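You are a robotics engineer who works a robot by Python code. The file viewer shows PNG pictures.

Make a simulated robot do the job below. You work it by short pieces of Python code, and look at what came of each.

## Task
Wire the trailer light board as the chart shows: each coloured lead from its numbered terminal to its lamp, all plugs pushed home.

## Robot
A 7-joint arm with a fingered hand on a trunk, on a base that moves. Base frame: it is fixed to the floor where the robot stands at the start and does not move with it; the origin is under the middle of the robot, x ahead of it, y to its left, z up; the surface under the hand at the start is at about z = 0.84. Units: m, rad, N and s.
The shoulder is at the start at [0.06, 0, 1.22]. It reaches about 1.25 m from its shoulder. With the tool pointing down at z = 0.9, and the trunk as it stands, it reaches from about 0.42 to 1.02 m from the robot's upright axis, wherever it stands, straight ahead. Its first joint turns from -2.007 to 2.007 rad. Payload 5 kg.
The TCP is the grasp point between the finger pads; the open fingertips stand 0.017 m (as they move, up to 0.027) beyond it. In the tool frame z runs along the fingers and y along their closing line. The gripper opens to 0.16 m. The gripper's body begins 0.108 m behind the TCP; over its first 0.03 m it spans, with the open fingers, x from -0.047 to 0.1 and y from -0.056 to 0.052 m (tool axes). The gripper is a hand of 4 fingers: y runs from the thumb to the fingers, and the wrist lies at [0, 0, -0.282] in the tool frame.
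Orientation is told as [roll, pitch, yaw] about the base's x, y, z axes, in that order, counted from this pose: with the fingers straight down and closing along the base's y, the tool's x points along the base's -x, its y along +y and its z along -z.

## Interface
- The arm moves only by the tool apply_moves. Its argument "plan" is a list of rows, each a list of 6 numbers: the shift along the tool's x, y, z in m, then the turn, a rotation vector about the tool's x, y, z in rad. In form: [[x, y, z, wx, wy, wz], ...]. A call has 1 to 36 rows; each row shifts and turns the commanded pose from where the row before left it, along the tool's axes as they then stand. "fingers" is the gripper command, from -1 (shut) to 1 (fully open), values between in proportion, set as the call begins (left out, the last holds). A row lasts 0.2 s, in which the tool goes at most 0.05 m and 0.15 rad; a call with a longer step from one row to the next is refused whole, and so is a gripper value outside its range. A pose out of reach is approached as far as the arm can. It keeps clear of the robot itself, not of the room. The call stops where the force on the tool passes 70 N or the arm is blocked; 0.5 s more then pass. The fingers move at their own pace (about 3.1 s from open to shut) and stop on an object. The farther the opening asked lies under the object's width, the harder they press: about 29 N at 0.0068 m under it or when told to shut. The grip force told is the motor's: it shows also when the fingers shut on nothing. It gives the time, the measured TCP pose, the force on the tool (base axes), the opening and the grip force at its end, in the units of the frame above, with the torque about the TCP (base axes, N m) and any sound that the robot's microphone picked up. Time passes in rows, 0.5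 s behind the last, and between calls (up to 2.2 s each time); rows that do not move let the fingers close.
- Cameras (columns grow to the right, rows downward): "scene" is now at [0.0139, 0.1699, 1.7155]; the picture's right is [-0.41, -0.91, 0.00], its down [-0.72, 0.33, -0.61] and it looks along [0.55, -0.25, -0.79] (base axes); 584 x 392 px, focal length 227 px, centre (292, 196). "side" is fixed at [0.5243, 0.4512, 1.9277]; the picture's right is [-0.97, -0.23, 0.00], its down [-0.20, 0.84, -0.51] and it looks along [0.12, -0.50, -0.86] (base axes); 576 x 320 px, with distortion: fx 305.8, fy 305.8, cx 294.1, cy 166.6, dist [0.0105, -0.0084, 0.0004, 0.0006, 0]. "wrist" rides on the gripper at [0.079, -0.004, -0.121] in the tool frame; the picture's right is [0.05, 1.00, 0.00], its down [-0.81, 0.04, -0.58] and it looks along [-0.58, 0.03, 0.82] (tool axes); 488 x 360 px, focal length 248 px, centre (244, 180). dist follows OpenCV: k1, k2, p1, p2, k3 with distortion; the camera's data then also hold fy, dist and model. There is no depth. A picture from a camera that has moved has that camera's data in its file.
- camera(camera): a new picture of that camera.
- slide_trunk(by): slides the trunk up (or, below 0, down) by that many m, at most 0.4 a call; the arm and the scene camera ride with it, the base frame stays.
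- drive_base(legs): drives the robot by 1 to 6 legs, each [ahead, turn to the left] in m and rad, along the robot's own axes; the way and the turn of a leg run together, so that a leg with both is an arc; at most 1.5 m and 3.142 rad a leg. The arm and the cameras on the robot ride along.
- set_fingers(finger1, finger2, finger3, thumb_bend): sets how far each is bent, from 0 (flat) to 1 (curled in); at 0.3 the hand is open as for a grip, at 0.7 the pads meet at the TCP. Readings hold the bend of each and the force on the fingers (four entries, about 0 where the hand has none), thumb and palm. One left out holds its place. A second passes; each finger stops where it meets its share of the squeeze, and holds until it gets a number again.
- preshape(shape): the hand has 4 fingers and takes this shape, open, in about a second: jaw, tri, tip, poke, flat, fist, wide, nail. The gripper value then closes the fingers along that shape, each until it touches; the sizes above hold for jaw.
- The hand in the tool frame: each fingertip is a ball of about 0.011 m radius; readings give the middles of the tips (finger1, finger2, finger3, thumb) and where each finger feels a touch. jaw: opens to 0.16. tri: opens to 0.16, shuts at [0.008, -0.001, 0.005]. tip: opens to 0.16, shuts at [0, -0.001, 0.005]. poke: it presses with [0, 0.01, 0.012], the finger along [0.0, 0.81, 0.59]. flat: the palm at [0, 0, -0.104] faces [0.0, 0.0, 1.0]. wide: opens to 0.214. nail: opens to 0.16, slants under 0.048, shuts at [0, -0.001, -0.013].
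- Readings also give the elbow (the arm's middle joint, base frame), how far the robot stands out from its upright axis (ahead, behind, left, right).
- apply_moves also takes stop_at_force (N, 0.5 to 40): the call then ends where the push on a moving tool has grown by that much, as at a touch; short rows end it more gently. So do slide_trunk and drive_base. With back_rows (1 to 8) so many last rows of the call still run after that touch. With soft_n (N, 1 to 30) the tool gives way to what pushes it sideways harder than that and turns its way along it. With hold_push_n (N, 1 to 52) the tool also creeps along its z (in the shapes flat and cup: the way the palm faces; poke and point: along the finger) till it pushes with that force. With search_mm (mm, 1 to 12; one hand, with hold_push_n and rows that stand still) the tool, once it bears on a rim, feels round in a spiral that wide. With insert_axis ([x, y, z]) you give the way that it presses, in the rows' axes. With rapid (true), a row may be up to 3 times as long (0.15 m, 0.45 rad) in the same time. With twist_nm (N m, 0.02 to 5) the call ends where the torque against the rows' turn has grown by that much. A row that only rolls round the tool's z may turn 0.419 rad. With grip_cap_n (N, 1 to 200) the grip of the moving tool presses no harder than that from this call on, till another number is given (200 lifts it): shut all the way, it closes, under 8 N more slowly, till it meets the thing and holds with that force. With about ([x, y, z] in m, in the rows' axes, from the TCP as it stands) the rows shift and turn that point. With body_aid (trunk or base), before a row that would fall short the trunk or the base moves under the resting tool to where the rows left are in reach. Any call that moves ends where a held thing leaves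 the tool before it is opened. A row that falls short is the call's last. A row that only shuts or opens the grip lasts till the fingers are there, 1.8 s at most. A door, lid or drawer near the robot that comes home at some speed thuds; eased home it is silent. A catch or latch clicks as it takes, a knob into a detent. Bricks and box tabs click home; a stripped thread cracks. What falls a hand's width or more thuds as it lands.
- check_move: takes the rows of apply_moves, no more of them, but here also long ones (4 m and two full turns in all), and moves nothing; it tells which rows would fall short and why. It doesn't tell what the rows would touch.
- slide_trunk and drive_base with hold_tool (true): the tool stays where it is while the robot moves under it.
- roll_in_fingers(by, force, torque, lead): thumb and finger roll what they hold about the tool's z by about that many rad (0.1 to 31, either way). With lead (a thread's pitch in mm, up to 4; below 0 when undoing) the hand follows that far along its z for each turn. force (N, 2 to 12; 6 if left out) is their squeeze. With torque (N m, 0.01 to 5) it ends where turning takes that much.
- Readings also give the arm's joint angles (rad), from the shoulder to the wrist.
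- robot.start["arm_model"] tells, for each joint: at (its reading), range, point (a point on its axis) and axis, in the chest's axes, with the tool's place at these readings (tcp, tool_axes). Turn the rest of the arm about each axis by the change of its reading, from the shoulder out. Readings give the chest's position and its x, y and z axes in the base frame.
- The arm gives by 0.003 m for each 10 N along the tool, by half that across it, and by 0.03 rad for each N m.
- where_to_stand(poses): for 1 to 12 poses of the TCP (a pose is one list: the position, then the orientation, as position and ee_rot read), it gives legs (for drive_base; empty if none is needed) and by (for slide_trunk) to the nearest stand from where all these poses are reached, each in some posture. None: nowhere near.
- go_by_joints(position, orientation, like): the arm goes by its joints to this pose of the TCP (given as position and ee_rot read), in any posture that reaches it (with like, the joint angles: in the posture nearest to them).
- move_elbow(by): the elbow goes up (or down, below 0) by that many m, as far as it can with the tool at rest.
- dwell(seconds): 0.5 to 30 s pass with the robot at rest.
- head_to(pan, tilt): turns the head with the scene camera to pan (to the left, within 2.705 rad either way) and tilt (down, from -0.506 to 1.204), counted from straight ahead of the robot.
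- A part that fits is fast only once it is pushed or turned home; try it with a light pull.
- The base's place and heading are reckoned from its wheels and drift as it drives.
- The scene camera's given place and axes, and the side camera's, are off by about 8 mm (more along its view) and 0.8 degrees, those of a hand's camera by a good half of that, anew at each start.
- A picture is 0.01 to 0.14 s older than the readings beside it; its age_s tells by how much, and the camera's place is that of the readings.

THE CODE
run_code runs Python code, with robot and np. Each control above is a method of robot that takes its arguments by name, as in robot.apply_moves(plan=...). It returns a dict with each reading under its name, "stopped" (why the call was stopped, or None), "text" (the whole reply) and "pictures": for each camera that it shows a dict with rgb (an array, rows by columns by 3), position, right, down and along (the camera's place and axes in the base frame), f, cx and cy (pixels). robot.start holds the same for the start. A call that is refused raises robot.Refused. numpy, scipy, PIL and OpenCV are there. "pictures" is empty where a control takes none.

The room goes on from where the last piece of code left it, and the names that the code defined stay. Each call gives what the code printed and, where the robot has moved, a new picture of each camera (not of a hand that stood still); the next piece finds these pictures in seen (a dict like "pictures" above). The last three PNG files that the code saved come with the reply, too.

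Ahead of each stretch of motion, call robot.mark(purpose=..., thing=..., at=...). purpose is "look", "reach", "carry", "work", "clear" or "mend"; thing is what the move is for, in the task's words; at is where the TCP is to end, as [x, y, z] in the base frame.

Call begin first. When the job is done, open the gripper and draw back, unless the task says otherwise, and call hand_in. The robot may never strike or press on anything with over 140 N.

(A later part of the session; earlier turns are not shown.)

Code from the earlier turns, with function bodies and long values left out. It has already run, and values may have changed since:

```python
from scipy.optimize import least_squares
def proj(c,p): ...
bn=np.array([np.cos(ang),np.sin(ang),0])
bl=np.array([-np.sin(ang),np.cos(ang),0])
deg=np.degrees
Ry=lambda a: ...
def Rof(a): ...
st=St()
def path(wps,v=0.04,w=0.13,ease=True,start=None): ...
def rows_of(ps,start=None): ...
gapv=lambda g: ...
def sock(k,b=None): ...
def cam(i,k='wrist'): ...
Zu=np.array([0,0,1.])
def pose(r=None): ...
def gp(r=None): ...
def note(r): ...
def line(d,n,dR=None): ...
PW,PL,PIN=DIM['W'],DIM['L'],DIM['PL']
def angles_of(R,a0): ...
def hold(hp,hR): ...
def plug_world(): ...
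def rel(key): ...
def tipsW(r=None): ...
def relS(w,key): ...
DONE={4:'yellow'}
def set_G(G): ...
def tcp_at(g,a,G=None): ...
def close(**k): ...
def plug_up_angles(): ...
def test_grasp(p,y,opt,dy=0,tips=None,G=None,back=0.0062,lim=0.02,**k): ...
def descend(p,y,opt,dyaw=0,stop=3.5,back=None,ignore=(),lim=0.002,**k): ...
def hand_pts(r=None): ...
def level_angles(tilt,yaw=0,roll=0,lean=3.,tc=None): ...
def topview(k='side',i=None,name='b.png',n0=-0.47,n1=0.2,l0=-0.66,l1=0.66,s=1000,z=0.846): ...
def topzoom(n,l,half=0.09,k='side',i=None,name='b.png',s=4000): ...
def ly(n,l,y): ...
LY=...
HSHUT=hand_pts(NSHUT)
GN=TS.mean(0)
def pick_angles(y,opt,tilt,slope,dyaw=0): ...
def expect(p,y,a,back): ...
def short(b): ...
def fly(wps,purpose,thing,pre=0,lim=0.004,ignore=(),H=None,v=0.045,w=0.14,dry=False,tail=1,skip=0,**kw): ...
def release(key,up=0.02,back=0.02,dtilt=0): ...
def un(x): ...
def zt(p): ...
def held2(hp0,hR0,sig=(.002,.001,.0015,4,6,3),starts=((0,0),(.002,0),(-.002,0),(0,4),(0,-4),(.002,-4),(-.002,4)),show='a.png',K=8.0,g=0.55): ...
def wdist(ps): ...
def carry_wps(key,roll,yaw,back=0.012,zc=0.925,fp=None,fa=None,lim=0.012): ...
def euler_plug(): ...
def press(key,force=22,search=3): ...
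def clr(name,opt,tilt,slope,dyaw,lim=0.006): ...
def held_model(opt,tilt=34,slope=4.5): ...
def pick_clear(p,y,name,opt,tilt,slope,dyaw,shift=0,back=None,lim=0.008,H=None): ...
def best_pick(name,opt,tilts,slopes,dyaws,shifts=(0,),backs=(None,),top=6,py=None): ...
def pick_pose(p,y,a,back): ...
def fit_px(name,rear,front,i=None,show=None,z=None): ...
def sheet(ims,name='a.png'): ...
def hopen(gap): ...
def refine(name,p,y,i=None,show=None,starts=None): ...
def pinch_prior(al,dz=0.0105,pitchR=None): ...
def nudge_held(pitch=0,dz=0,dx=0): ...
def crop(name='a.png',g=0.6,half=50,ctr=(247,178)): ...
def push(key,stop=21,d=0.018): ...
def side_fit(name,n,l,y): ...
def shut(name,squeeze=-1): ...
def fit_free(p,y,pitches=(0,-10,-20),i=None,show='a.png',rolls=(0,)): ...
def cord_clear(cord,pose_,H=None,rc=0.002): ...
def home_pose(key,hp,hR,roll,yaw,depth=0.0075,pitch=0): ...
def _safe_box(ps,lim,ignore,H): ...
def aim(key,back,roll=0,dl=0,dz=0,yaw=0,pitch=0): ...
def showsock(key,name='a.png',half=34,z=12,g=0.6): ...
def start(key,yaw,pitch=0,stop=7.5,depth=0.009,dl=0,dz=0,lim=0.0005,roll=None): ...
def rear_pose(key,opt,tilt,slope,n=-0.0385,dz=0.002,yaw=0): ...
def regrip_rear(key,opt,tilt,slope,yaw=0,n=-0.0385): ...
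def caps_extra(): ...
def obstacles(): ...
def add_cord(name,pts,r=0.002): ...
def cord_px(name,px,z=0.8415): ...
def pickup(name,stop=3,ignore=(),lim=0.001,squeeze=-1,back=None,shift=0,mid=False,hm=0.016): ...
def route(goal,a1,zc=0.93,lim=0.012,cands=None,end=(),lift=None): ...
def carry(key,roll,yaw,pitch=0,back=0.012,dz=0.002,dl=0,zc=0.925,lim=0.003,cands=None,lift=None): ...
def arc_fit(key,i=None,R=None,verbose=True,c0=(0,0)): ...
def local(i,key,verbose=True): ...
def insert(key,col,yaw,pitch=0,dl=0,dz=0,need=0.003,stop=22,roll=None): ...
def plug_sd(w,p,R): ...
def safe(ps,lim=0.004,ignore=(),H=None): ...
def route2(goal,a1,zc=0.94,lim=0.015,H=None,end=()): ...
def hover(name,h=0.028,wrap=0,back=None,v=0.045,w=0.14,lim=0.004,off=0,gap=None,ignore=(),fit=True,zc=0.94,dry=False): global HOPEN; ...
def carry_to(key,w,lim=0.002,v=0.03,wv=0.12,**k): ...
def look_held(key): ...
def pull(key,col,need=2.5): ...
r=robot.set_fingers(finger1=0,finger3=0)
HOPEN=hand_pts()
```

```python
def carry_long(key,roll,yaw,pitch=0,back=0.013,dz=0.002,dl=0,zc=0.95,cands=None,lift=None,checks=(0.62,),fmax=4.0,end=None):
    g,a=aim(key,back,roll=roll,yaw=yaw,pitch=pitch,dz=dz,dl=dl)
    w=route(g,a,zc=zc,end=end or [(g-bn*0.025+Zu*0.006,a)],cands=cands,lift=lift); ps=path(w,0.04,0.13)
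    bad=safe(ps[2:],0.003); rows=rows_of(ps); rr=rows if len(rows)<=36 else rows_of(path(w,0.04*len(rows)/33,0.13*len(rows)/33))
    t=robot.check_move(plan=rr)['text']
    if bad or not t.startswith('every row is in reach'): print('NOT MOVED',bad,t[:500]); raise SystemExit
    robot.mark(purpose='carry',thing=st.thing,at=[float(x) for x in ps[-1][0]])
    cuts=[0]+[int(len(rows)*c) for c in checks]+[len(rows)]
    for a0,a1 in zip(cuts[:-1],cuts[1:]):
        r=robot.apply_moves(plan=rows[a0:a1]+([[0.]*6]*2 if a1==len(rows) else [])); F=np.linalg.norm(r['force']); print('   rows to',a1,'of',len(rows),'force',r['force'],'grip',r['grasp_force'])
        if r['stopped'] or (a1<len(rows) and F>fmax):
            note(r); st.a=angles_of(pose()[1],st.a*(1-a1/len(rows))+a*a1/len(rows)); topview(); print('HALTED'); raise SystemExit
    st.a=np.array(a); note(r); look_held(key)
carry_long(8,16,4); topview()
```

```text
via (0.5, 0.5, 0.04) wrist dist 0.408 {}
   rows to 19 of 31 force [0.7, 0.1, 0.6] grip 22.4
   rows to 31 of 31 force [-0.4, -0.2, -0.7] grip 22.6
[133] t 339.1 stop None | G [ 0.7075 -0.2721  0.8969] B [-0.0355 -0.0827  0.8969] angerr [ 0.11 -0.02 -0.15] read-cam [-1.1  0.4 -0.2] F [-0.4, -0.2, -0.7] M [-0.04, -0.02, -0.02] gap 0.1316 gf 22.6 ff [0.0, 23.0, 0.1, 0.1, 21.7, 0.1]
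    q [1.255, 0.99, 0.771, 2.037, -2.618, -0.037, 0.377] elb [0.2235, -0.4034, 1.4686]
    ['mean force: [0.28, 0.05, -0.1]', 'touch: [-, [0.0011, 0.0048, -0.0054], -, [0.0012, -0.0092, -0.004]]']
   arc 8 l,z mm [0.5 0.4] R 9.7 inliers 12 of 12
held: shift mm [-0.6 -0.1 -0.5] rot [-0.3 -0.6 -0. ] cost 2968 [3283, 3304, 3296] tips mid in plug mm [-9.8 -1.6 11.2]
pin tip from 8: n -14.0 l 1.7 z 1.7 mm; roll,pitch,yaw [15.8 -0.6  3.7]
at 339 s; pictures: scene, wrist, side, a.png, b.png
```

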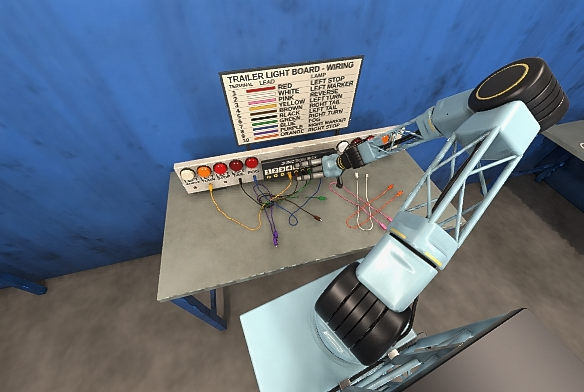

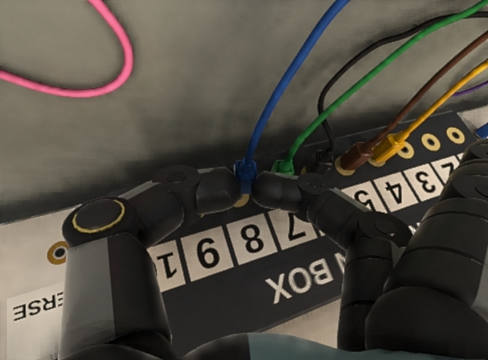

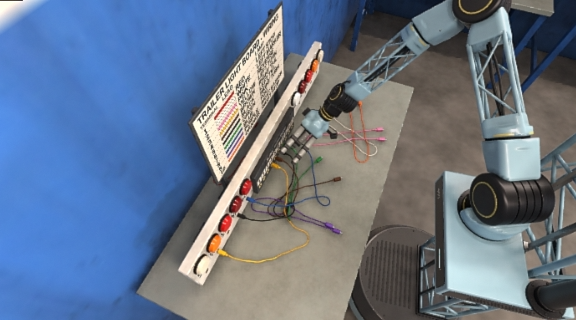

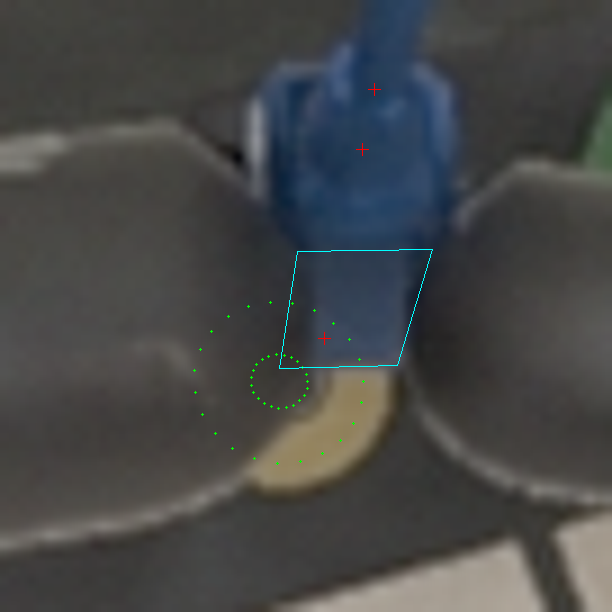

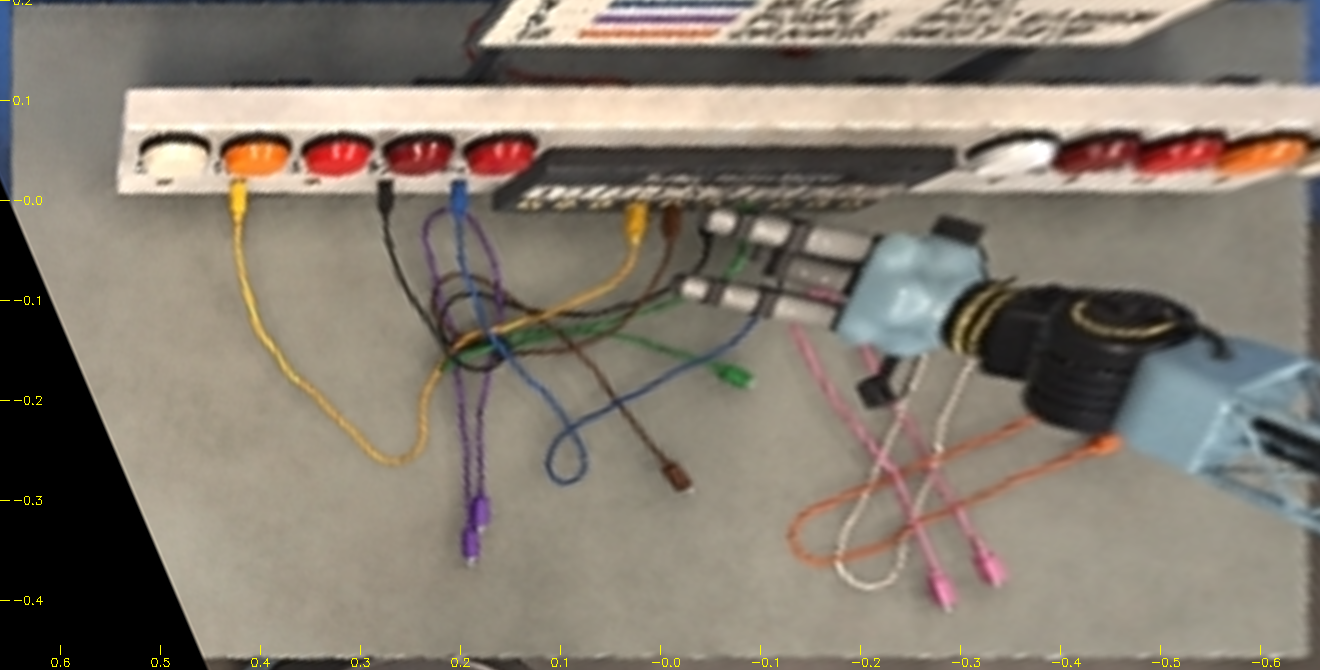

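```python
def insert(key,col,yaw,pitch=0,dl=0,dz=0,need=0.001,stop=22,roll=None,lim=0.0005):
    d=start(key,yaw,pitch=pitch,dl=dl,dz=dz,roll=roll,lim=lim)
    if d[0]<need: print('PIN NOT IN FOR SURE'); raise SystemExit
    if not push(key,stop): raise SystemExit
    pull(key,col)
insert(8,'blue',4.5)
```

```text
[134] t 341.6 stop stopped in row 10: the force on the tool changed by as much as was asked; the commanded pose now lies on the row's line, as far along as the tool got | G [ 0.7245 -0.2782  0.8971] B [-0.0178 -0.0859  0.8971] angerr [-0.37 -0.13  0.2 ] read-cam [0.2 2.  1.1] F [-0.3, 0.8, -0.2] M [-0.01, 0.03, -0.01] gap 0.1312 gf 22.2 ff [0.0, 23.3, 0.1, 0.1, 21.4, 0.1]
    q [1.18, 0.962, 0.703, 1.981, -2.438, -0.101, 0.23] elb [0.2488, -0.3866, 1.474]
    ['touch: [-, [0.0011, 0.0039, -0.0039], -, [0.0012, -0.0082, -0.0027]]', "stopped in row 10: the force on the tool changed by as much as was asked; the commanded pose now lies on the row's line, as far along as the tool got"]
   arc 8 l,z mm [-0.3 -0.3] R 9.7 inliers 8 of 12
   socket offset from 1 neighbours [-1.   0.1]
pin tip from 8: n 4.3 l 0.1 z 2.5 mm; roll,pitch,yaw [15.4 -0.2  4.7]
[135] t 343.9 stop None | G [ 0.7369 -0.2807  0.8987] B [-0.0051 -0.0863  0.8987] angerr [-0.21 -0.75  1.29] read-cam [-0.9  1.7 -0.7] F [-19.6, 3.5, 1.4] M [0.1, -0.51, 0.54] gap 0.1307 gf 29.7 ff [0.0, 24.8, 7.1, 0.0, 27.9, 0.0]
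    q [1.161, 0.97, 0.691, 1.944, -2.438, -0.133, 0.22] elb [0.2571, -0.3832, 1.4738]
    ['touch: [-, [0.0025, 0.0039, -0.0025], [-0.0371, 0.1235, -0.0126], [0.0024, -0.0082, -0.0019]]']
   moved n,l,z mm [12.6 -0.3  1.6] NO SNAP
Traceback (most recent call last):
  File "code175", line 6, in <module>
    insert(8,'blue',4.5)
    ~~~~~~^^^^^^^^^^^^^^
  File "code175", line 4, in insert
    if not push(key,stop): raise SystemExit
                           ^^^^^^^^^^^^^^^^
SystemExit
at 344 s; pictures: scene, wrist, side, a.png
```

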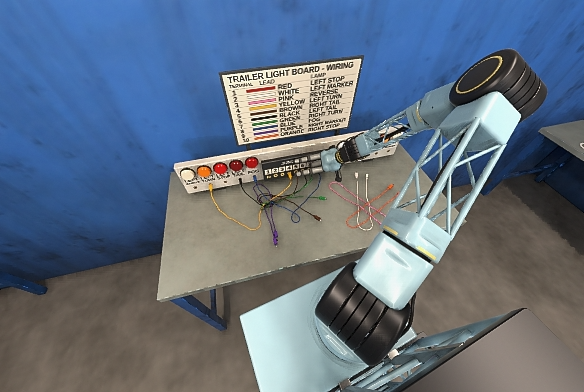

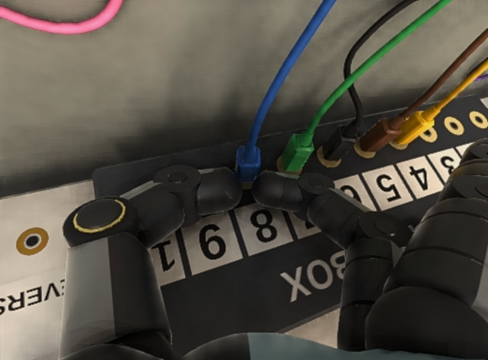

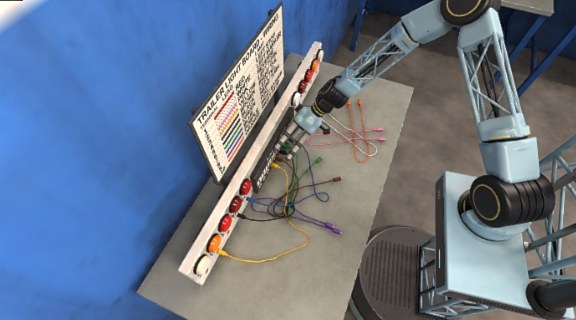

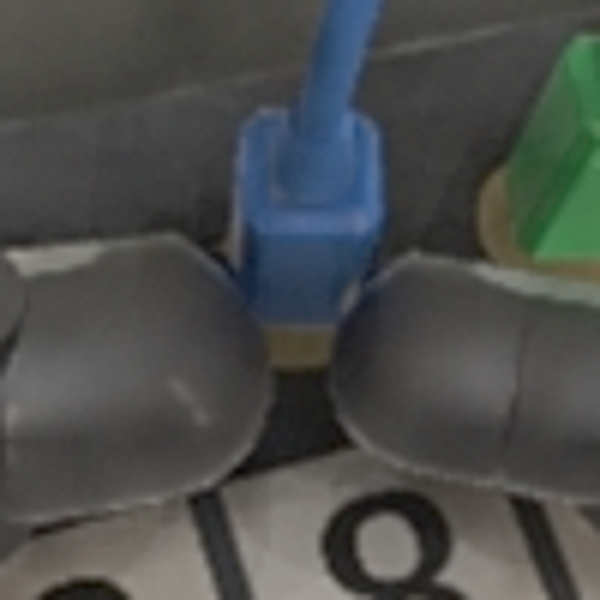

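```python
robot.mark(purpose='mend',thing=st.thing+': ease off, it slid in the pinch',at=[float(x) for x in pose()[0]-bn*0.002])
r=robot.apply_moves(plan=line(-bn*0.008,2)); note(r); st.soff=0*bl
for tilt,slope in ((40,18),(40,22),(40,26)):
    g,a=rear_pose(8,'A',tilt,slope,yaw=1.5,dz=0.003); print(tilt,slope,short(safe([(g+bn*d-Rof(a)@GN,Rof(a)) for d in (0,0.007)],0.007,H=HSHUT)),short(safe([(g-Rof(a)@GN,Rof(a))],0.007,H=HOPEN)))
```

```text
[136] t 344.8 stop None | G [ 0.737 -0.279  0.899] B [-0.0053 -0.0846  0.899 ] angerr [-0.18 -0.53  0.81] read-cam [-1.2 -0.3 -0.6] F [-0.1, -3.2, 2.1] M [0.1, -0.28, 0.32] gap 0.1306 gf 23.6 ff [0.1, 22.0, 3.3, 0.1, 22.0, 0.1]
    q [1.164, 0.969, 0.695, 1.953, -2.431, -0.12, 0.218] elb [0.2559, -0.3837, 1.4758]
    ['touch: [-, [0.003, 0.0051, -0.0012], [-0.0376, 0.1262, -0.0126], [0.0021, -0.0079, -0.0015]]']
40 18 {'f2-plug7': 0.4} {'f2-plug7': -1.2}
40 22 {'f2-plug7': 1.9} {'f2-plug7': 0.2}
40 26 {'f2-plug7': 3.3} {'f2-plug7': 1.7}
at 345 s; pictures: scene, wrist, side
```

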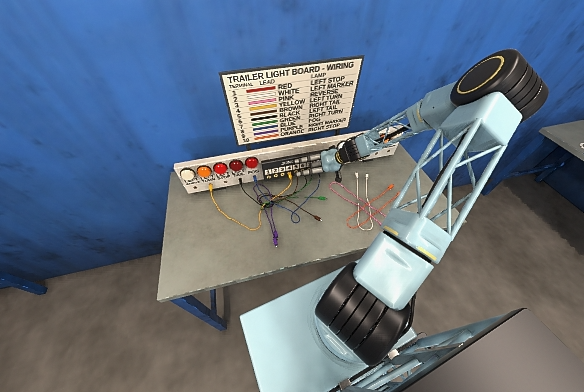

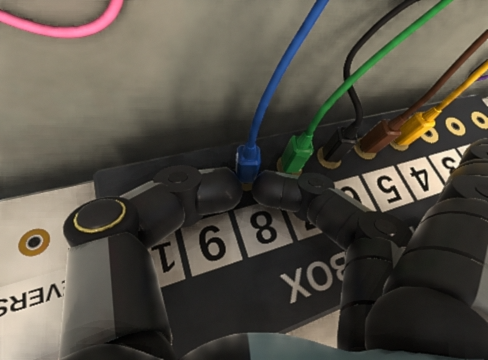

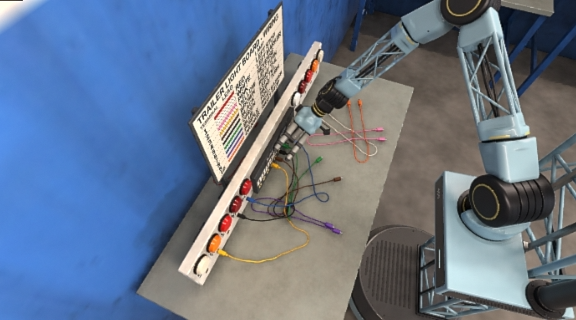

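```python
def regrip_rear(key,opt,tilt,slope,yaw=0,n=-0.0385,dz=0.002,lim=0.002,gap=0.022):
    set_G(GN); g,a=rear_pose(key,opt,tilt,slope,n=n,yaw=yaw,dz=dz); cur=gp(); dn=(cur-g)@bn
    ps=path([(cur-bn*dn*0.6,st.a*0.4+a*0.6),(g,a)],0.008,0.09); bad=safe(ps[1:],lim,(),hopen(gap))
    if bad: print('NOT MOVED',bad); raise SystemExit
    robot.mark(purpose="work",thing=st.thing+": tips to its rear end, to push it home",at=tcp_at(g,a))
    r=robot.apply_moves(plan=[[0.]*6]*2+rows_of(ps)+[[0.]*6],fingers=gapv(gap)); st.a=np.array(a); note(r); local(st.i,key); print('   tips',relS(tipsW()[[1,3]],key).tolist()); crop()
def finish(key,col,stop=22):
    robot.apply_moves(plan=[[0.]*6]*2,fingers=-1); r=robot.set_fingers(finger1=0,finger3=0); note(r)
    if r['grasp_force']<6: raise SystemExit
    if not push(key,stop,0.02): raise SystemExit
    pull(key,col,need=1)
regrip_rear(8,'A',40,24,yaw=1.5,dz=0.004,lim=0.001)
```

```text
[137] t 347.9 stop None | G [ 0.6799 -0.2721  0.8949] B [-0.0628 -0.0875  0.8949] angerr [-0.17  0.73 -0.46] read-cam [0.7 1.1 0.9] F [-0.6, 0.4, -0.8] M [0.0, -0.02, 0.0] gap 0.0227 gf 0.1 ff [0.0, 0.0, 0.1, 0.0, 0.0, 0.0]
    q [1.424, 1.199, 0.946, 2.049, -2.456, 0.075, 0.131] elb [0.1629, -0.4635, 1.377]
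   arc 8 l,z mm [-0.8 -0.6] R 9.7 inliers 37 of 43
   tips [[-41.5, 19.2, 10.5], [-40.6, -22.1, -9.1]]
at 348 s; pictures: scene, wrist, side, a.png
```

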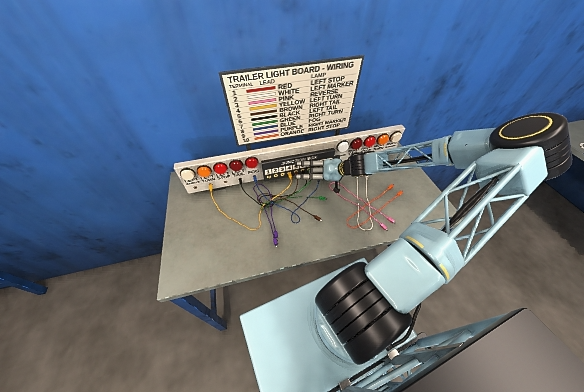

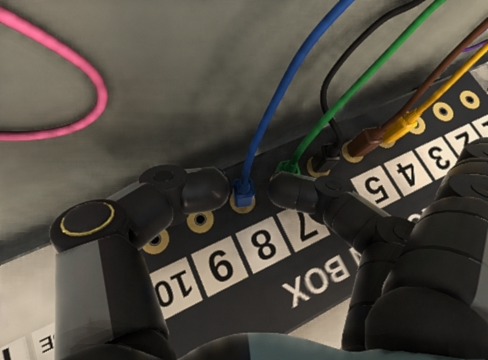

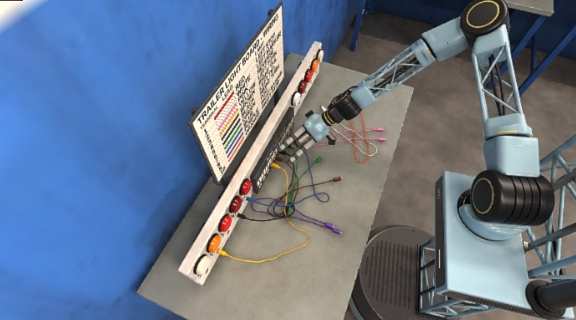

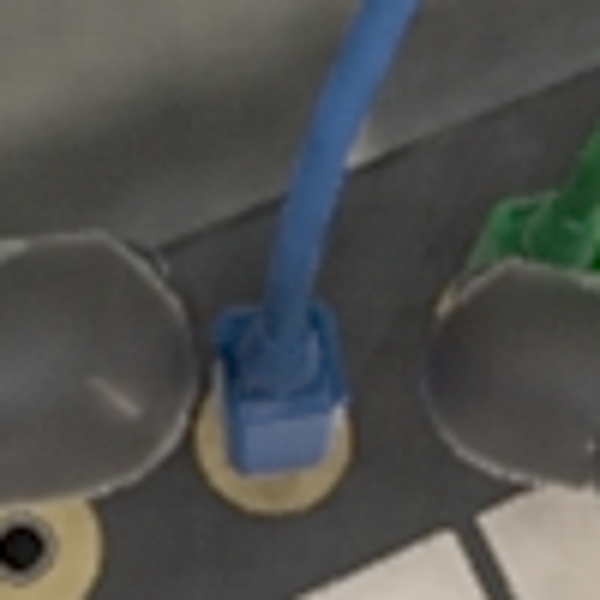

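```python
def finish(key,col,stop=22,d=None):
    robot.apply_moves(plan=line(d if d is not None else 0*bn,2),fingers=-1); r=robot.set_fingers(finger1=0,finger3=0); note(r)
    if r['grasp_force']<6: raise SystemExit
    if not push(key,stop,0.02): raise SystemExit
    pull(key,col,need=1)
finish(8,'blue',d=bn*0.0015+Zu*0.0015-bl*0.0005)
```

```text
[138] t 349.6 stop None | G [ 0.6811 -0.2728  0.8967] B [-0.0614 -0.088   0.8967] angerr [-0.29  0.78 -0.44] read-cam [1.2 1.2 0.7] F [-0.4, -0.2, 0.1] M [-0.02, 0.01, -0.01] gap 0.1316 gf 2.0 ff [0.1, 2.2, 0.0, 0.1, 2.3, 0.1]
    q [1.421, 1.196, 0.944, 2.047, -2.452, 0.07, 0.131] elb [0.1648, -0.4624, 1.3786]
    ['mean force: [-0.2, 0.25, 0.28]', 'touch: [-, [-0.0054, 0.0048, -0.0102], -, [-0.001, -0.009, -0.004]]']
Traceback (most recent call last):
  File "code178", line 6, in <module>
    finish(8,'blue',d=bn*0.0015+Zu*0.0015-bl*0.0005)
    ~~~~~~^^^^^^^^^^^^^^^^^^^^^^^^^^^^^^^^^^^^^^^^^^
  File "code178", line 3, in finish
    if r['grasp_force']<6: raise SystemExit
                           ^^^^^^^^^^^^^^^^
SystemExit
at 350 s; pictures: scene, wrist, side
```

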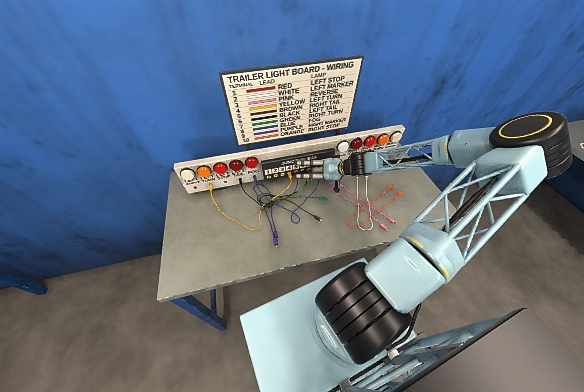

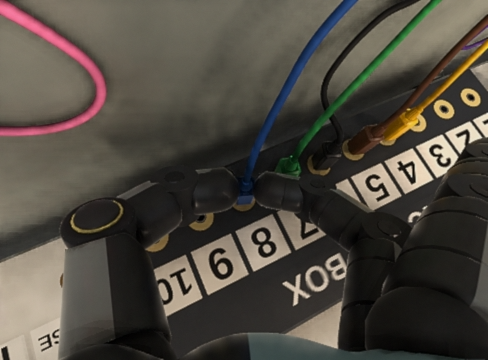

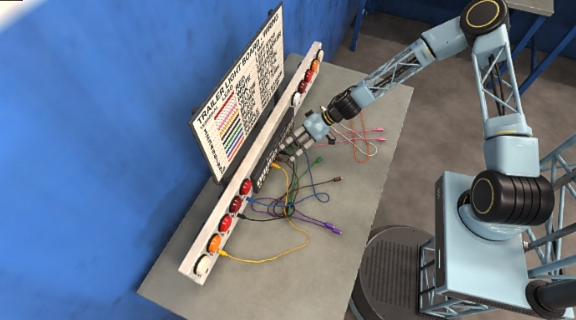

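```python
def finish(key,col,stop=22):
    r=robot.apply_moves(plan=[[0.]*6]*3,fingers=-1); print('   squeeze',r['grasp_force'],r['bend']); r=robot.set_fingers(finger1=0,finger3=0); note(r)
    if r['grasp_force']<6: raise SystemExit
    if not push(key,stop,0.02): raise SystemExit
    pull(key,col,need=1)
finish(8,'blue')
```

```text
squeeze 12.7 [0.17, 0.74, 0.18, 0.59]
[139] t 351.6 stop None | G [ 0.6812 -0.2721  0.8966] B [-0.0615 -0.0873  0.8966] angerr [-0.23  0.69 -0.46] read-cam [0.7 0.5 1.1] F [-2.2, 0.2, 0.4] M [-0.01, 0.0, -0.04] gap 0.1276 gf 11.9 ff [0.0, 11.4, 0.1, 0.0, 11.6, 0.1]
    q [1.422, 1.196, 0.946, 2.047, -2.452, 0.072, 0.131] elb [0.1648, -0.4624, 1.3786]
    ['mean force: [-2.01, -0.04, 0.02]', 'touch: [-, [-0.0044, 0.0052, -0.0049], -, [-0.0028, -0.0077, -0.0047]]']
[140] t 353.6 stop stopped in row 8: the force on the tool changed by as much as was asked; the commanded pose now lies on the row's line, as far along as the tool got | G [ 0.6884 -0.2727  0.8969] B [-0.0543 -0.0867  0.8969] angerr [-0.12  0.68 -0.46] read-cam [-0.5  0.3  1.1] F [-7.5, -0.9, 0.4] M [-0.02, -0.05, -0.09] gap 0.1305 gf 13.3 ff [0.1, 13.3, 0.0, 0.0, 13.4, 0.1]
    q [1.41, 1.194, 0.942, 2.033, -2.438, 0.066, 0.124] elb [0.1667, -0.462, 1.3757]
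    ['touch: [-, [-0.0019, 0.0059, -0.0071], -, [-0.0036, -0.0078, -0.0056]]', 'heard: snap', "stopped in row 8: the force on the tool changed by as much as was asked; the commanded pose now lies on the row's line, as far along as the tool got"]
   moved n,l,z mm [7.2 0.7 0.3] SNAP
[141] t 354.5 stop None | G [ 0.6863 -0.2733  0.8973] B [-0.0563 -0.0876  0.8973] angerr [-0.24  0.74 -0.42] read-cam [-1.2  2.6  0. ] F [1.0, -1.0, -0.2] M [-0.05, 0.01, -0.05] gap 0.1305 gf 9.8 ff [0.1, 9.4, 0.0, 0.1, 9.8, 0.0]
    q [1.414, 1.192, 0.944, 2.04, -2.436, 0.068, 0.122] elb [0.1683, -0.4602, 1.379]
    ['mean force: [2.54, -1.14, -0.24]', 'touch: [-, [-0.0023, 0.0051, -0.0051], -, [-0.0059, -0.0072, -0.0045]]']
   pull N 1.2 hand came back mm 2.0
at 355 s; pictures: scene, wrist, side, a.png
```

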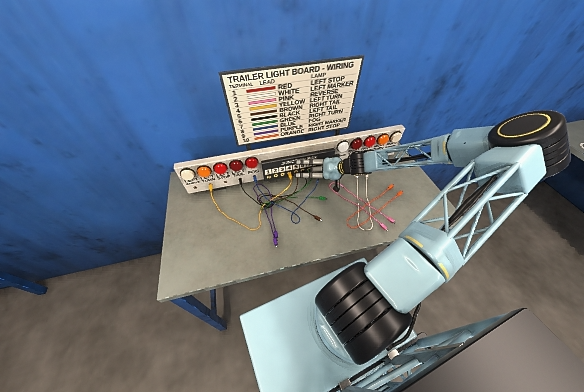

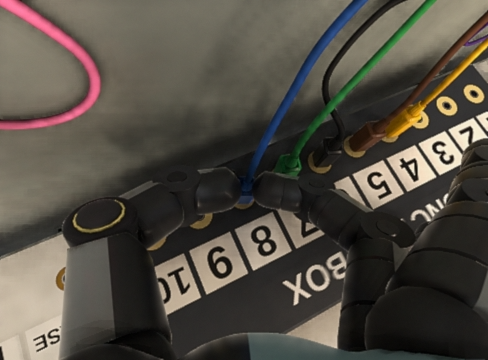

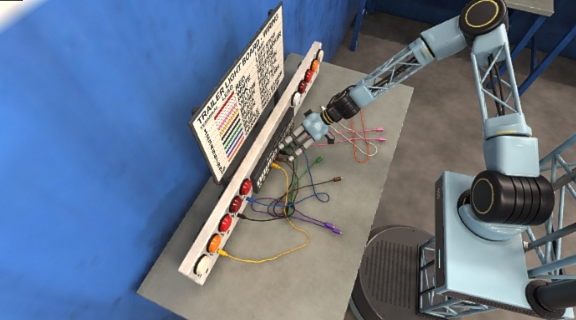

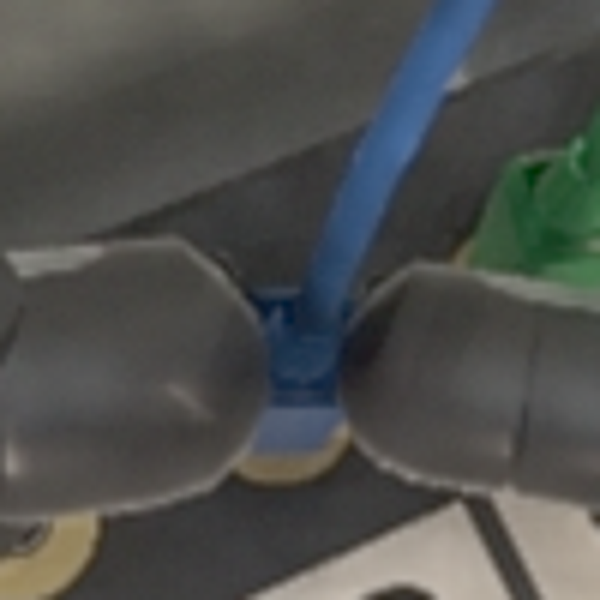

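```python
print(DONE, list(LY))
release(8,up=0.025,back=0.025); HOPEN=hand_pts(); topzoom(-0.31,0.17,half=0.08,s=4500)
```

```text
{4: 'yellow', 'LTURN': 'yellow', 5: 'brown', 6: 'black', 'LTAIL': 'black', 7: 'green', 'FOG': 'blue', 8: 'blue'} ['green1', 'brown1', 'purple1', 'purple2', 'white1', 'white2', 'orange1', 'orange2', 'pink1', 'pink2']
[142] t 357.4 stop None | G [ 0.6595 -0.2668  0.921 ] B [-0.0838 -0.0857  0.921 ] angerr [-0.06  0.05 -0.06] read-cam [0.  0.6 0.7] F [-0.9, -0.1, 0.4] M [0.02, 0.01, -0.01] gap 0.0237 gf 0.1 ff [0.0, 0.1, 0.0, 0.0, 0.0, 0.0]
    q [1.48, 1.159, 0.981, 2.112, -2.433, 0.068, 0.112] elb [0.1367, -0.461, 1.3982]
at 357 s; pictures: scene, wrist, side, b.png
```

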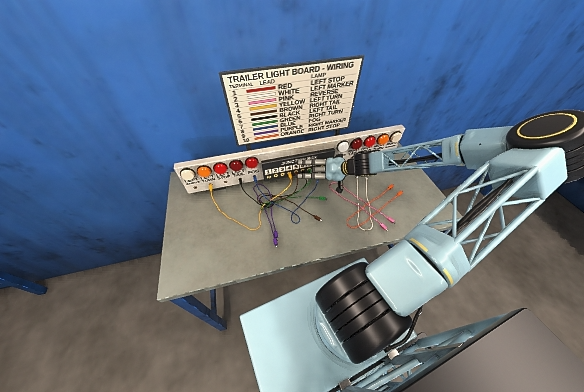

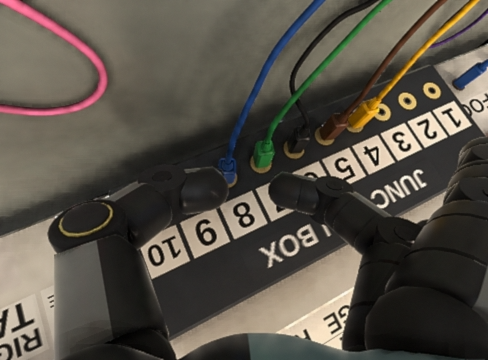

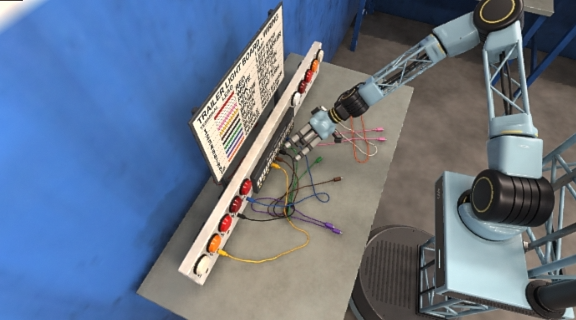

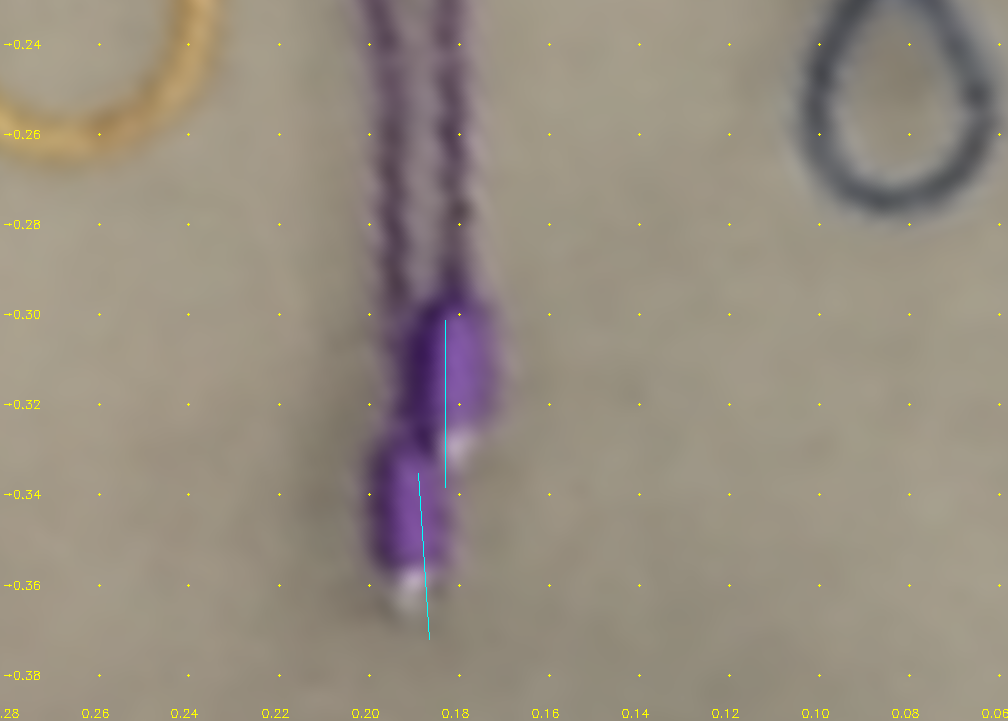

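```python
side_fit('purple1',-0.316,0.181,-190); side_fit('purple2',-0.348,0.190,-190); side_fit('green1',-0.180,-0.075,-125)
st.thing="purple lead's first plug"; st.pick=dict(opt='A',tilt=34,slope=5,dyaw=0)
im=hover('purple2',h=0.03,zc=0.96,back=0.005,gap=0.021); sheet([im,refine('purple1',*LY['purple1'])])
```

```text
tool yaw -7.0 -> -189.0
via (0.5, 0.5, 0) wrist dist 0.399 {}
[143] t 362.9 stop None | G [0.4529 0.0483 0.8834] B [-0.3411  0.1894  0.8834] angerr [ 0.18 -0.49  0.15] read-cam [0.1 1.6 0.7] F [0.0, 1.2, 0.8] M [0.03, 0.01, -0.02] gap 0.0212 gf 0.1 ff [0.0, 0.1, 0.1, 0.0, 0.1, 0.1]
    q [0.761, 1.299, 1.122, 2.084, -0.969, 1.353, 2.789] elb [0.4413, -0.3063, 1.3342]
    ['mean force: [-0.2, 0.15, -0.3]']
purple2 B [-0.3484  0.1905  0.8446] yaw -188.2 cost 7277 moved mm [-0.4  0.5  0. ]
purple1 B [-0.3153  0.1806  0.8449] yaw -192.4 cost 9503 moved mm [ 0.7 -0.4  0. ]
at 363 s; pictures: scene, wrist, side, a.png
```

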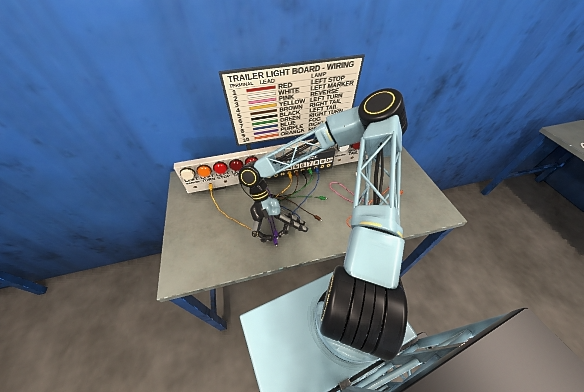

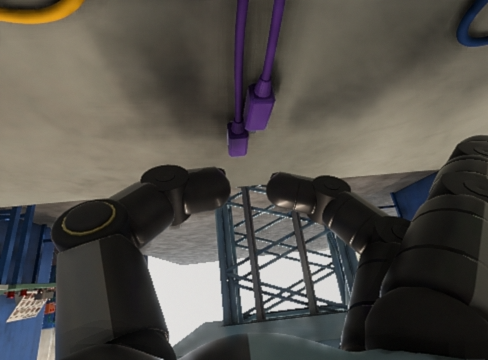

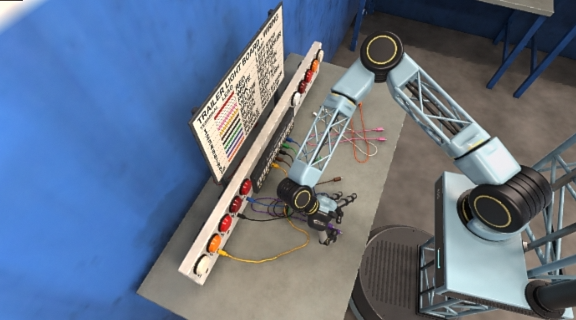

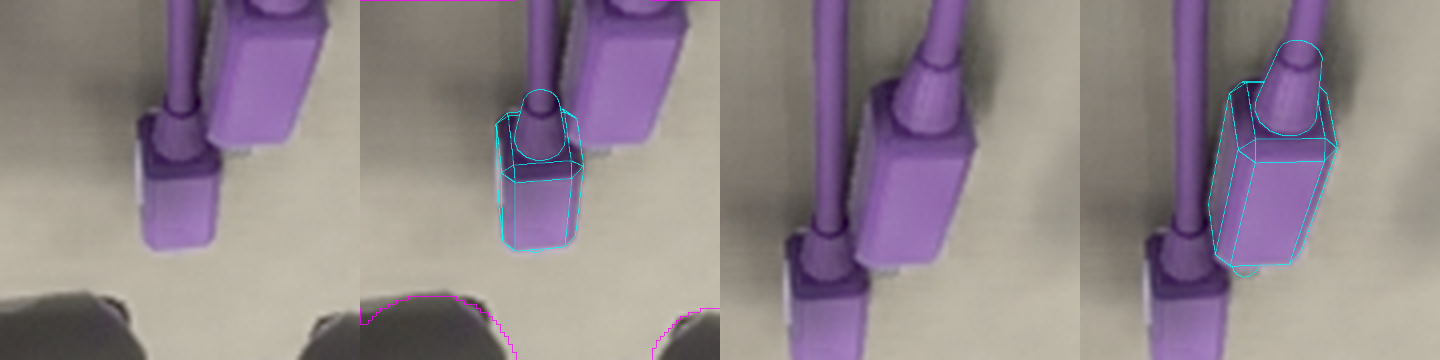

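```python
print(short(pick_clear(*LY['purple2'],'purple2',back=0.007,H=HSHUT,**st.pick)))
pickup('purple2',back=0.007)
```

```text
{'f1-table': 6.9, 'f2-purple1': -0.8}
[144] t 365.4 stop stopped in row 7: the force on the tool changed by as much as was asked; the commanded pose now lies on the row's line, as far along as the tool got | G [0.4525 0.0497 0.8547] B [-0.3418  0.1908  0.8547] angerr [ 0.02  0.2  -0.37] read-cam [-0.3  1.4  1.3] F [0.2, -0.6, 3.0] M [0.01, 0.0, 0.01] gap 0.0212 gf 0.1 ff [0.0, 0.0, 0.0, 0.0, 1.7, 0.0]
    q [0.731, 1.337, 1.079, 2.063, -1.004, 1.344, 2.775] elb [0.4491, -0.2989, 1.3127]
    ['touch: [-, -, -, [0.0079, -0.0242, -0.0029]]', "stopped in row 7: the force on the tool changed by as much as was asked; the commanded pose now lies on the row's line, as far along as the tool got"]
   tip heights mm [18.4 18.5 51.5 14.5] touch z [None, None, None, 0.8389] zt 0.8381 off along,across mm 0.4 -0.1
[145] t 367.9 stop None | G [0.4525 0.0497 0.855 ] B [-0.3418  0.1907  0.855 ] angerr [-0.04  0.18 -0.37] read-cam [-0.2  1.4  1.2] F [0.8, -0.5, 0.9] M [0.03, -0.06, 0.02] gap 0.1312 gf 22.7 ff [0.0, 23.7, 0.0, 0.0, 22.3, 0.0]
    q [0.731, 1.337, 1.079, 2.063, -1.004, 1.344, 2.775] elb [0.4491, -0.2989, 1.3127]
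    ['mean force: [0.47, -0.03, 1.36]', 'touch: [-, [0.0011, 0.0061, -0.0088], -, [0.003, -0.0065, -0.0066]]']
   tips [0.0004, 0.0131, -0.0129] [0.0001, -0.0156, -0.0138] behind centre mm 7.1
held: shift mm [-0.2 -0.4 -0.5] rot [-1.5  0.9  0.2] cost 6455 [6929, 6960, 6939, 6950, 6940] tips mid in plug mm [-7.2 -1.  10.7]
   plug roll,pitch,yaw [  3.5   0.9 171.7] pinch square to -188.2
at 368 s; pictures: scene, wrist, side, a.png
```

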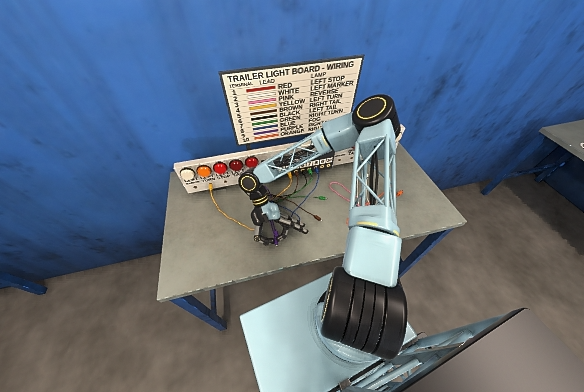

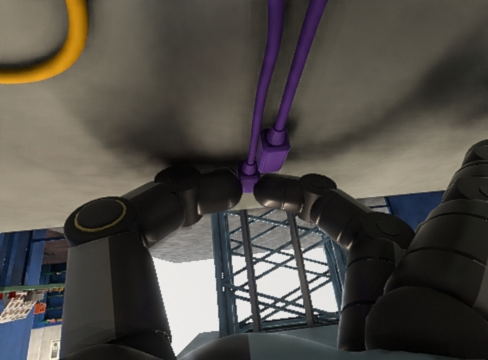

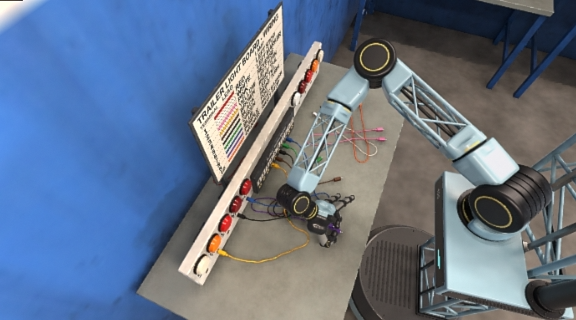

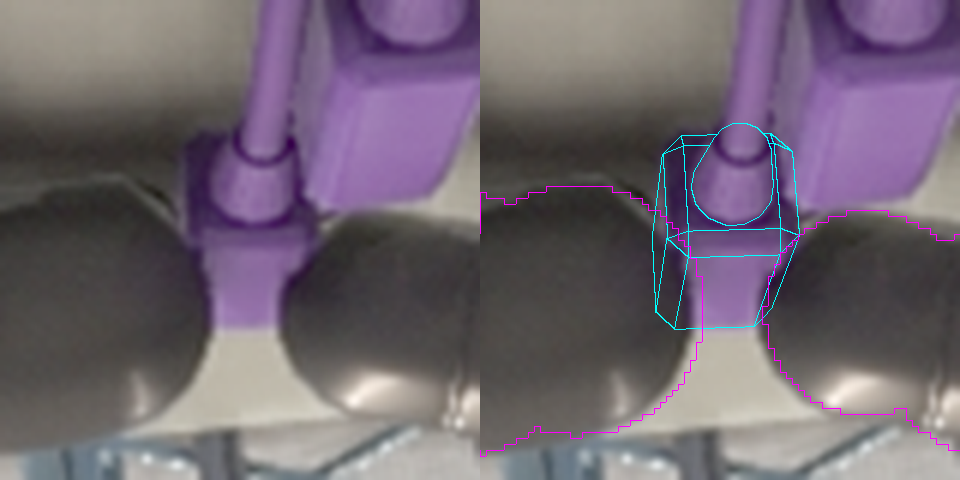

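```python
carry_long(9,16,5,zc=0.955,lift=Zu*0.04,checks=(0.7,)); topview()
```

```text
via (0.5, 0.35, 0) wrist dist 0.402 {}
   rows to 20 of 29 force [0.9, 0.9, -0.3] grip 22.3
   rows to 29 of 29 force [0.2, 0.4, -0.1] grip 21.9
[146] t 375.2 stop None | G [ 0.7034 -0.3056  0.8959] B [-0.0339 -0.1165  0.8959] angerr [0.25 0.17 0.29] read-cam [-1.3 -1.   0.4] F [0.2, 0.4, -0.1] M [0.0, -0.03, -0.04] gap 0.1312 gf 21.9 ff [0.0, 22.7, 0.1, 0.0, 21.4, 0.0]
    q [1.272, 0.991, 0.728, 1.979, -2.395, -0.136, 0.113] elb [0.2148, -0.4069, 1.4627]
    ['mean force: [0.15, 0.36, -0.25]', 'touch: [-, [0.0028, 0.0043, -0.0052], -, [0.0041, -0.0079, -0.0041]]']
   arc 9 l,z mm [ 1.3 -0.9] R 9.7 inliers 13 of 13
held: shift mm [-0.5  0.  -0.5] rot [ 0.1  0.7 -0.1] cost 2785 [3020, 3019, 3023] tips mid in plug mm [-5.9 -1.6 10.9]
pin tip from 9: n -12.4 l 1.3 z 1.5 mm; roll,pitch,yaw [16.4  0.9  5.4]
at 375 s; pictures: scene, wrist, side, a.png, b.png
```

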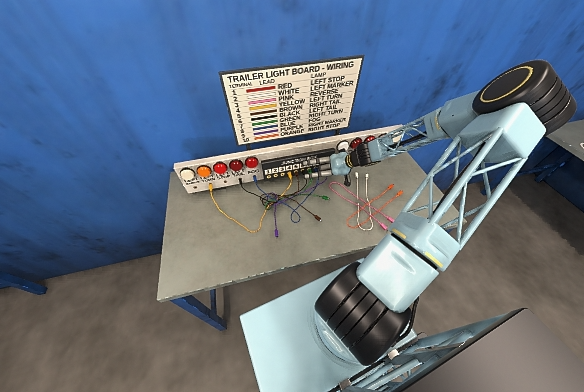

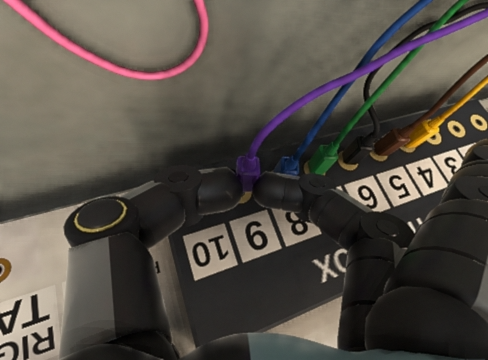

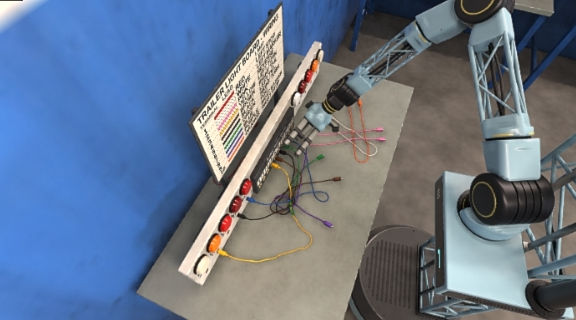

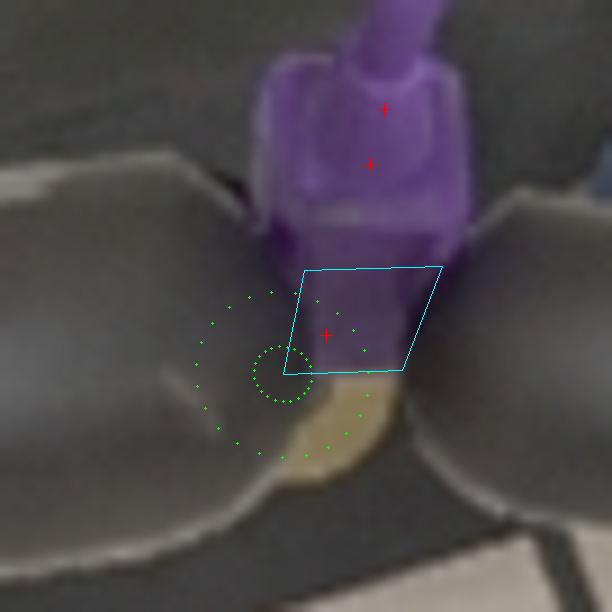

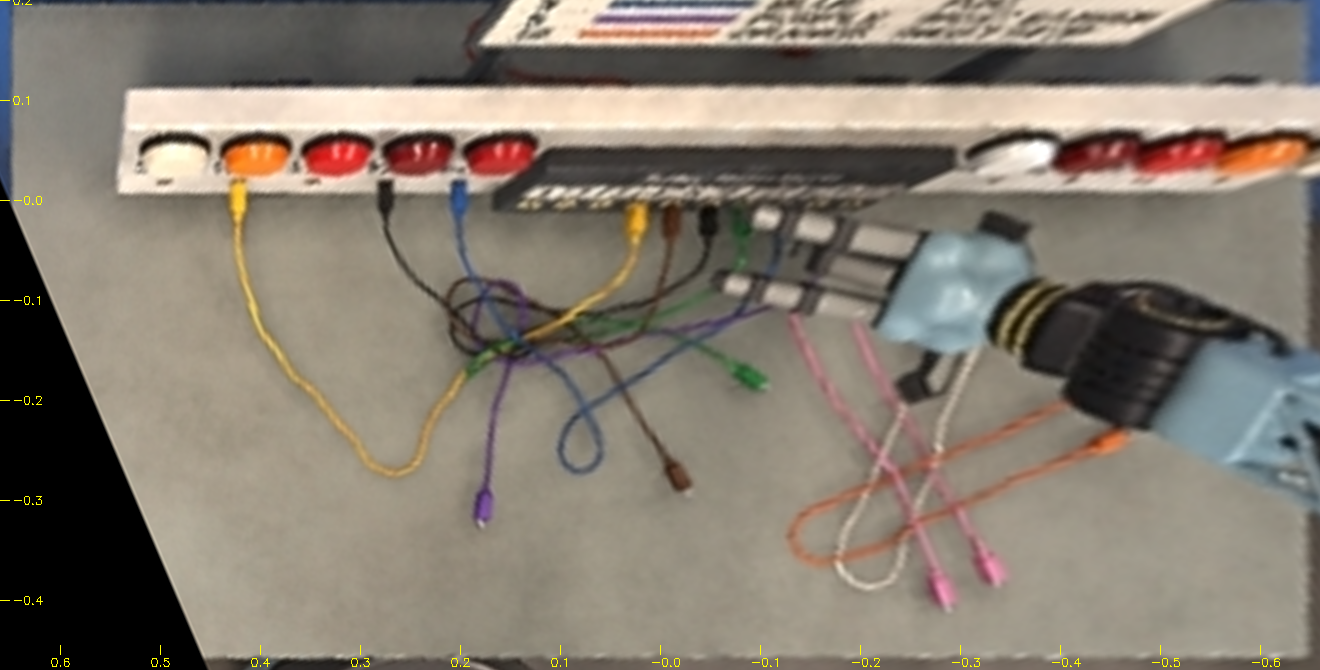

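```python
def by_edges(v_rear,v_front,ctr_key,half=34,z=9):
    """rows (in the showsock picture) of the top face's rear and front edge"""
    c=cam(st.i); p,R=plug_world(); s=sock(ctr_key)+st.soff; u,v=proj(c,(p+s)/2); y0=int(v)-half; pt,Rt=pose(); hp0,hR0=st.hp.copy(),st.hR.copy()
    def un(x): return hp0+hR0[:,2]*x[0],hR0@Ry(x[1])
    def f(x):
        hp,hR=un(x); return [proj(c,pt+Rt@(hp+hR@[sx*(PL/2-0.002),0,0.0065]))[1]-(y0+vv/z) for sx,vv in ((-1,v_rear),(1,v_front))]
    x=least_squares(f,[0,0.],x_scale=[.001,.05]).x; hold(*un(x)); print('   by edges: dz mm',round(x[0]*1e3,1),'pitch',round(deg(x[1]),1))
by_edges(229,374,9); rel(9); showsock(9,z=9)
for pitch in (0,-3):
    print(pitch,[short(safe([home_pose(9,st.hp,st.hR,16,yaw,depth=0.0045,pitch=pitch)],0.008)) for yaw in (4,5.5)])
```

```text
by edges: dz mm -1.0 pitch -7.0
pin tip from 9: n -12.5 l 0.8 z 3.3 mm; roll,pitch,yaw [16.5 -5.8  3.4]
0 [{'f3-jbox': -0.5}, {'f3-jbox': 2.3, 'th2-jbox': 7.9}]
-3 [{'f3-jbox': 3.4}, {'f3-jbox': 6.2}]
at 375 s; pictures: a.png
```

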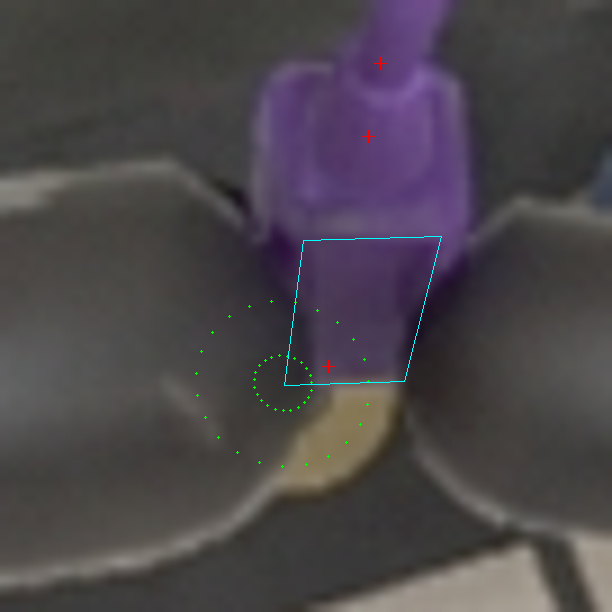

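```python
d=start(9,4.5,pitch=-3)
```

```text
[147] t 377.9 stop stopped in row 10: the force on the tool changed by as much as was asked; the commanded pose now lies on the row's line, as far along as the tool got | G [ 0.7208 -0.3118  0.8936] B [-0.0157 -0.1197  0.8936] angerr [-0.31 -0.15 -0.09] read-cam [-0.3  1.4  2.9] F [-1.4, 0.3, 1.0] M [0.0, 0.0, -0.08] gap 0.131 gf 21.8 ff [0.0, 22.4, 0.0, 0.1, 21.2, 0.1]
    q [1.148, 0.944, 0.607, 1.911, -2.388, -0.232, 0.182] elb [0.2554, -0.3762, 1.4825]
    ['touch: [-, [0.0002, 0.0044, -0.0043], -, [-0.001, -0.0084, -0.0027]]', "stopped in row 10: the force on the tool changed by as much as was asked; the commanded pose now lies on the row's line, as far along as the tool got"]
   arc: too few points 4
   socket offset from 0 neighbours [0. 0.]
pin tip from 9: n 6.4 l -0.6 z -1.0 mm; roll,pitch,yaw [16.2 -3.2  4.4]
at 378 s; pictures: scene, wrist, side, a.png
```

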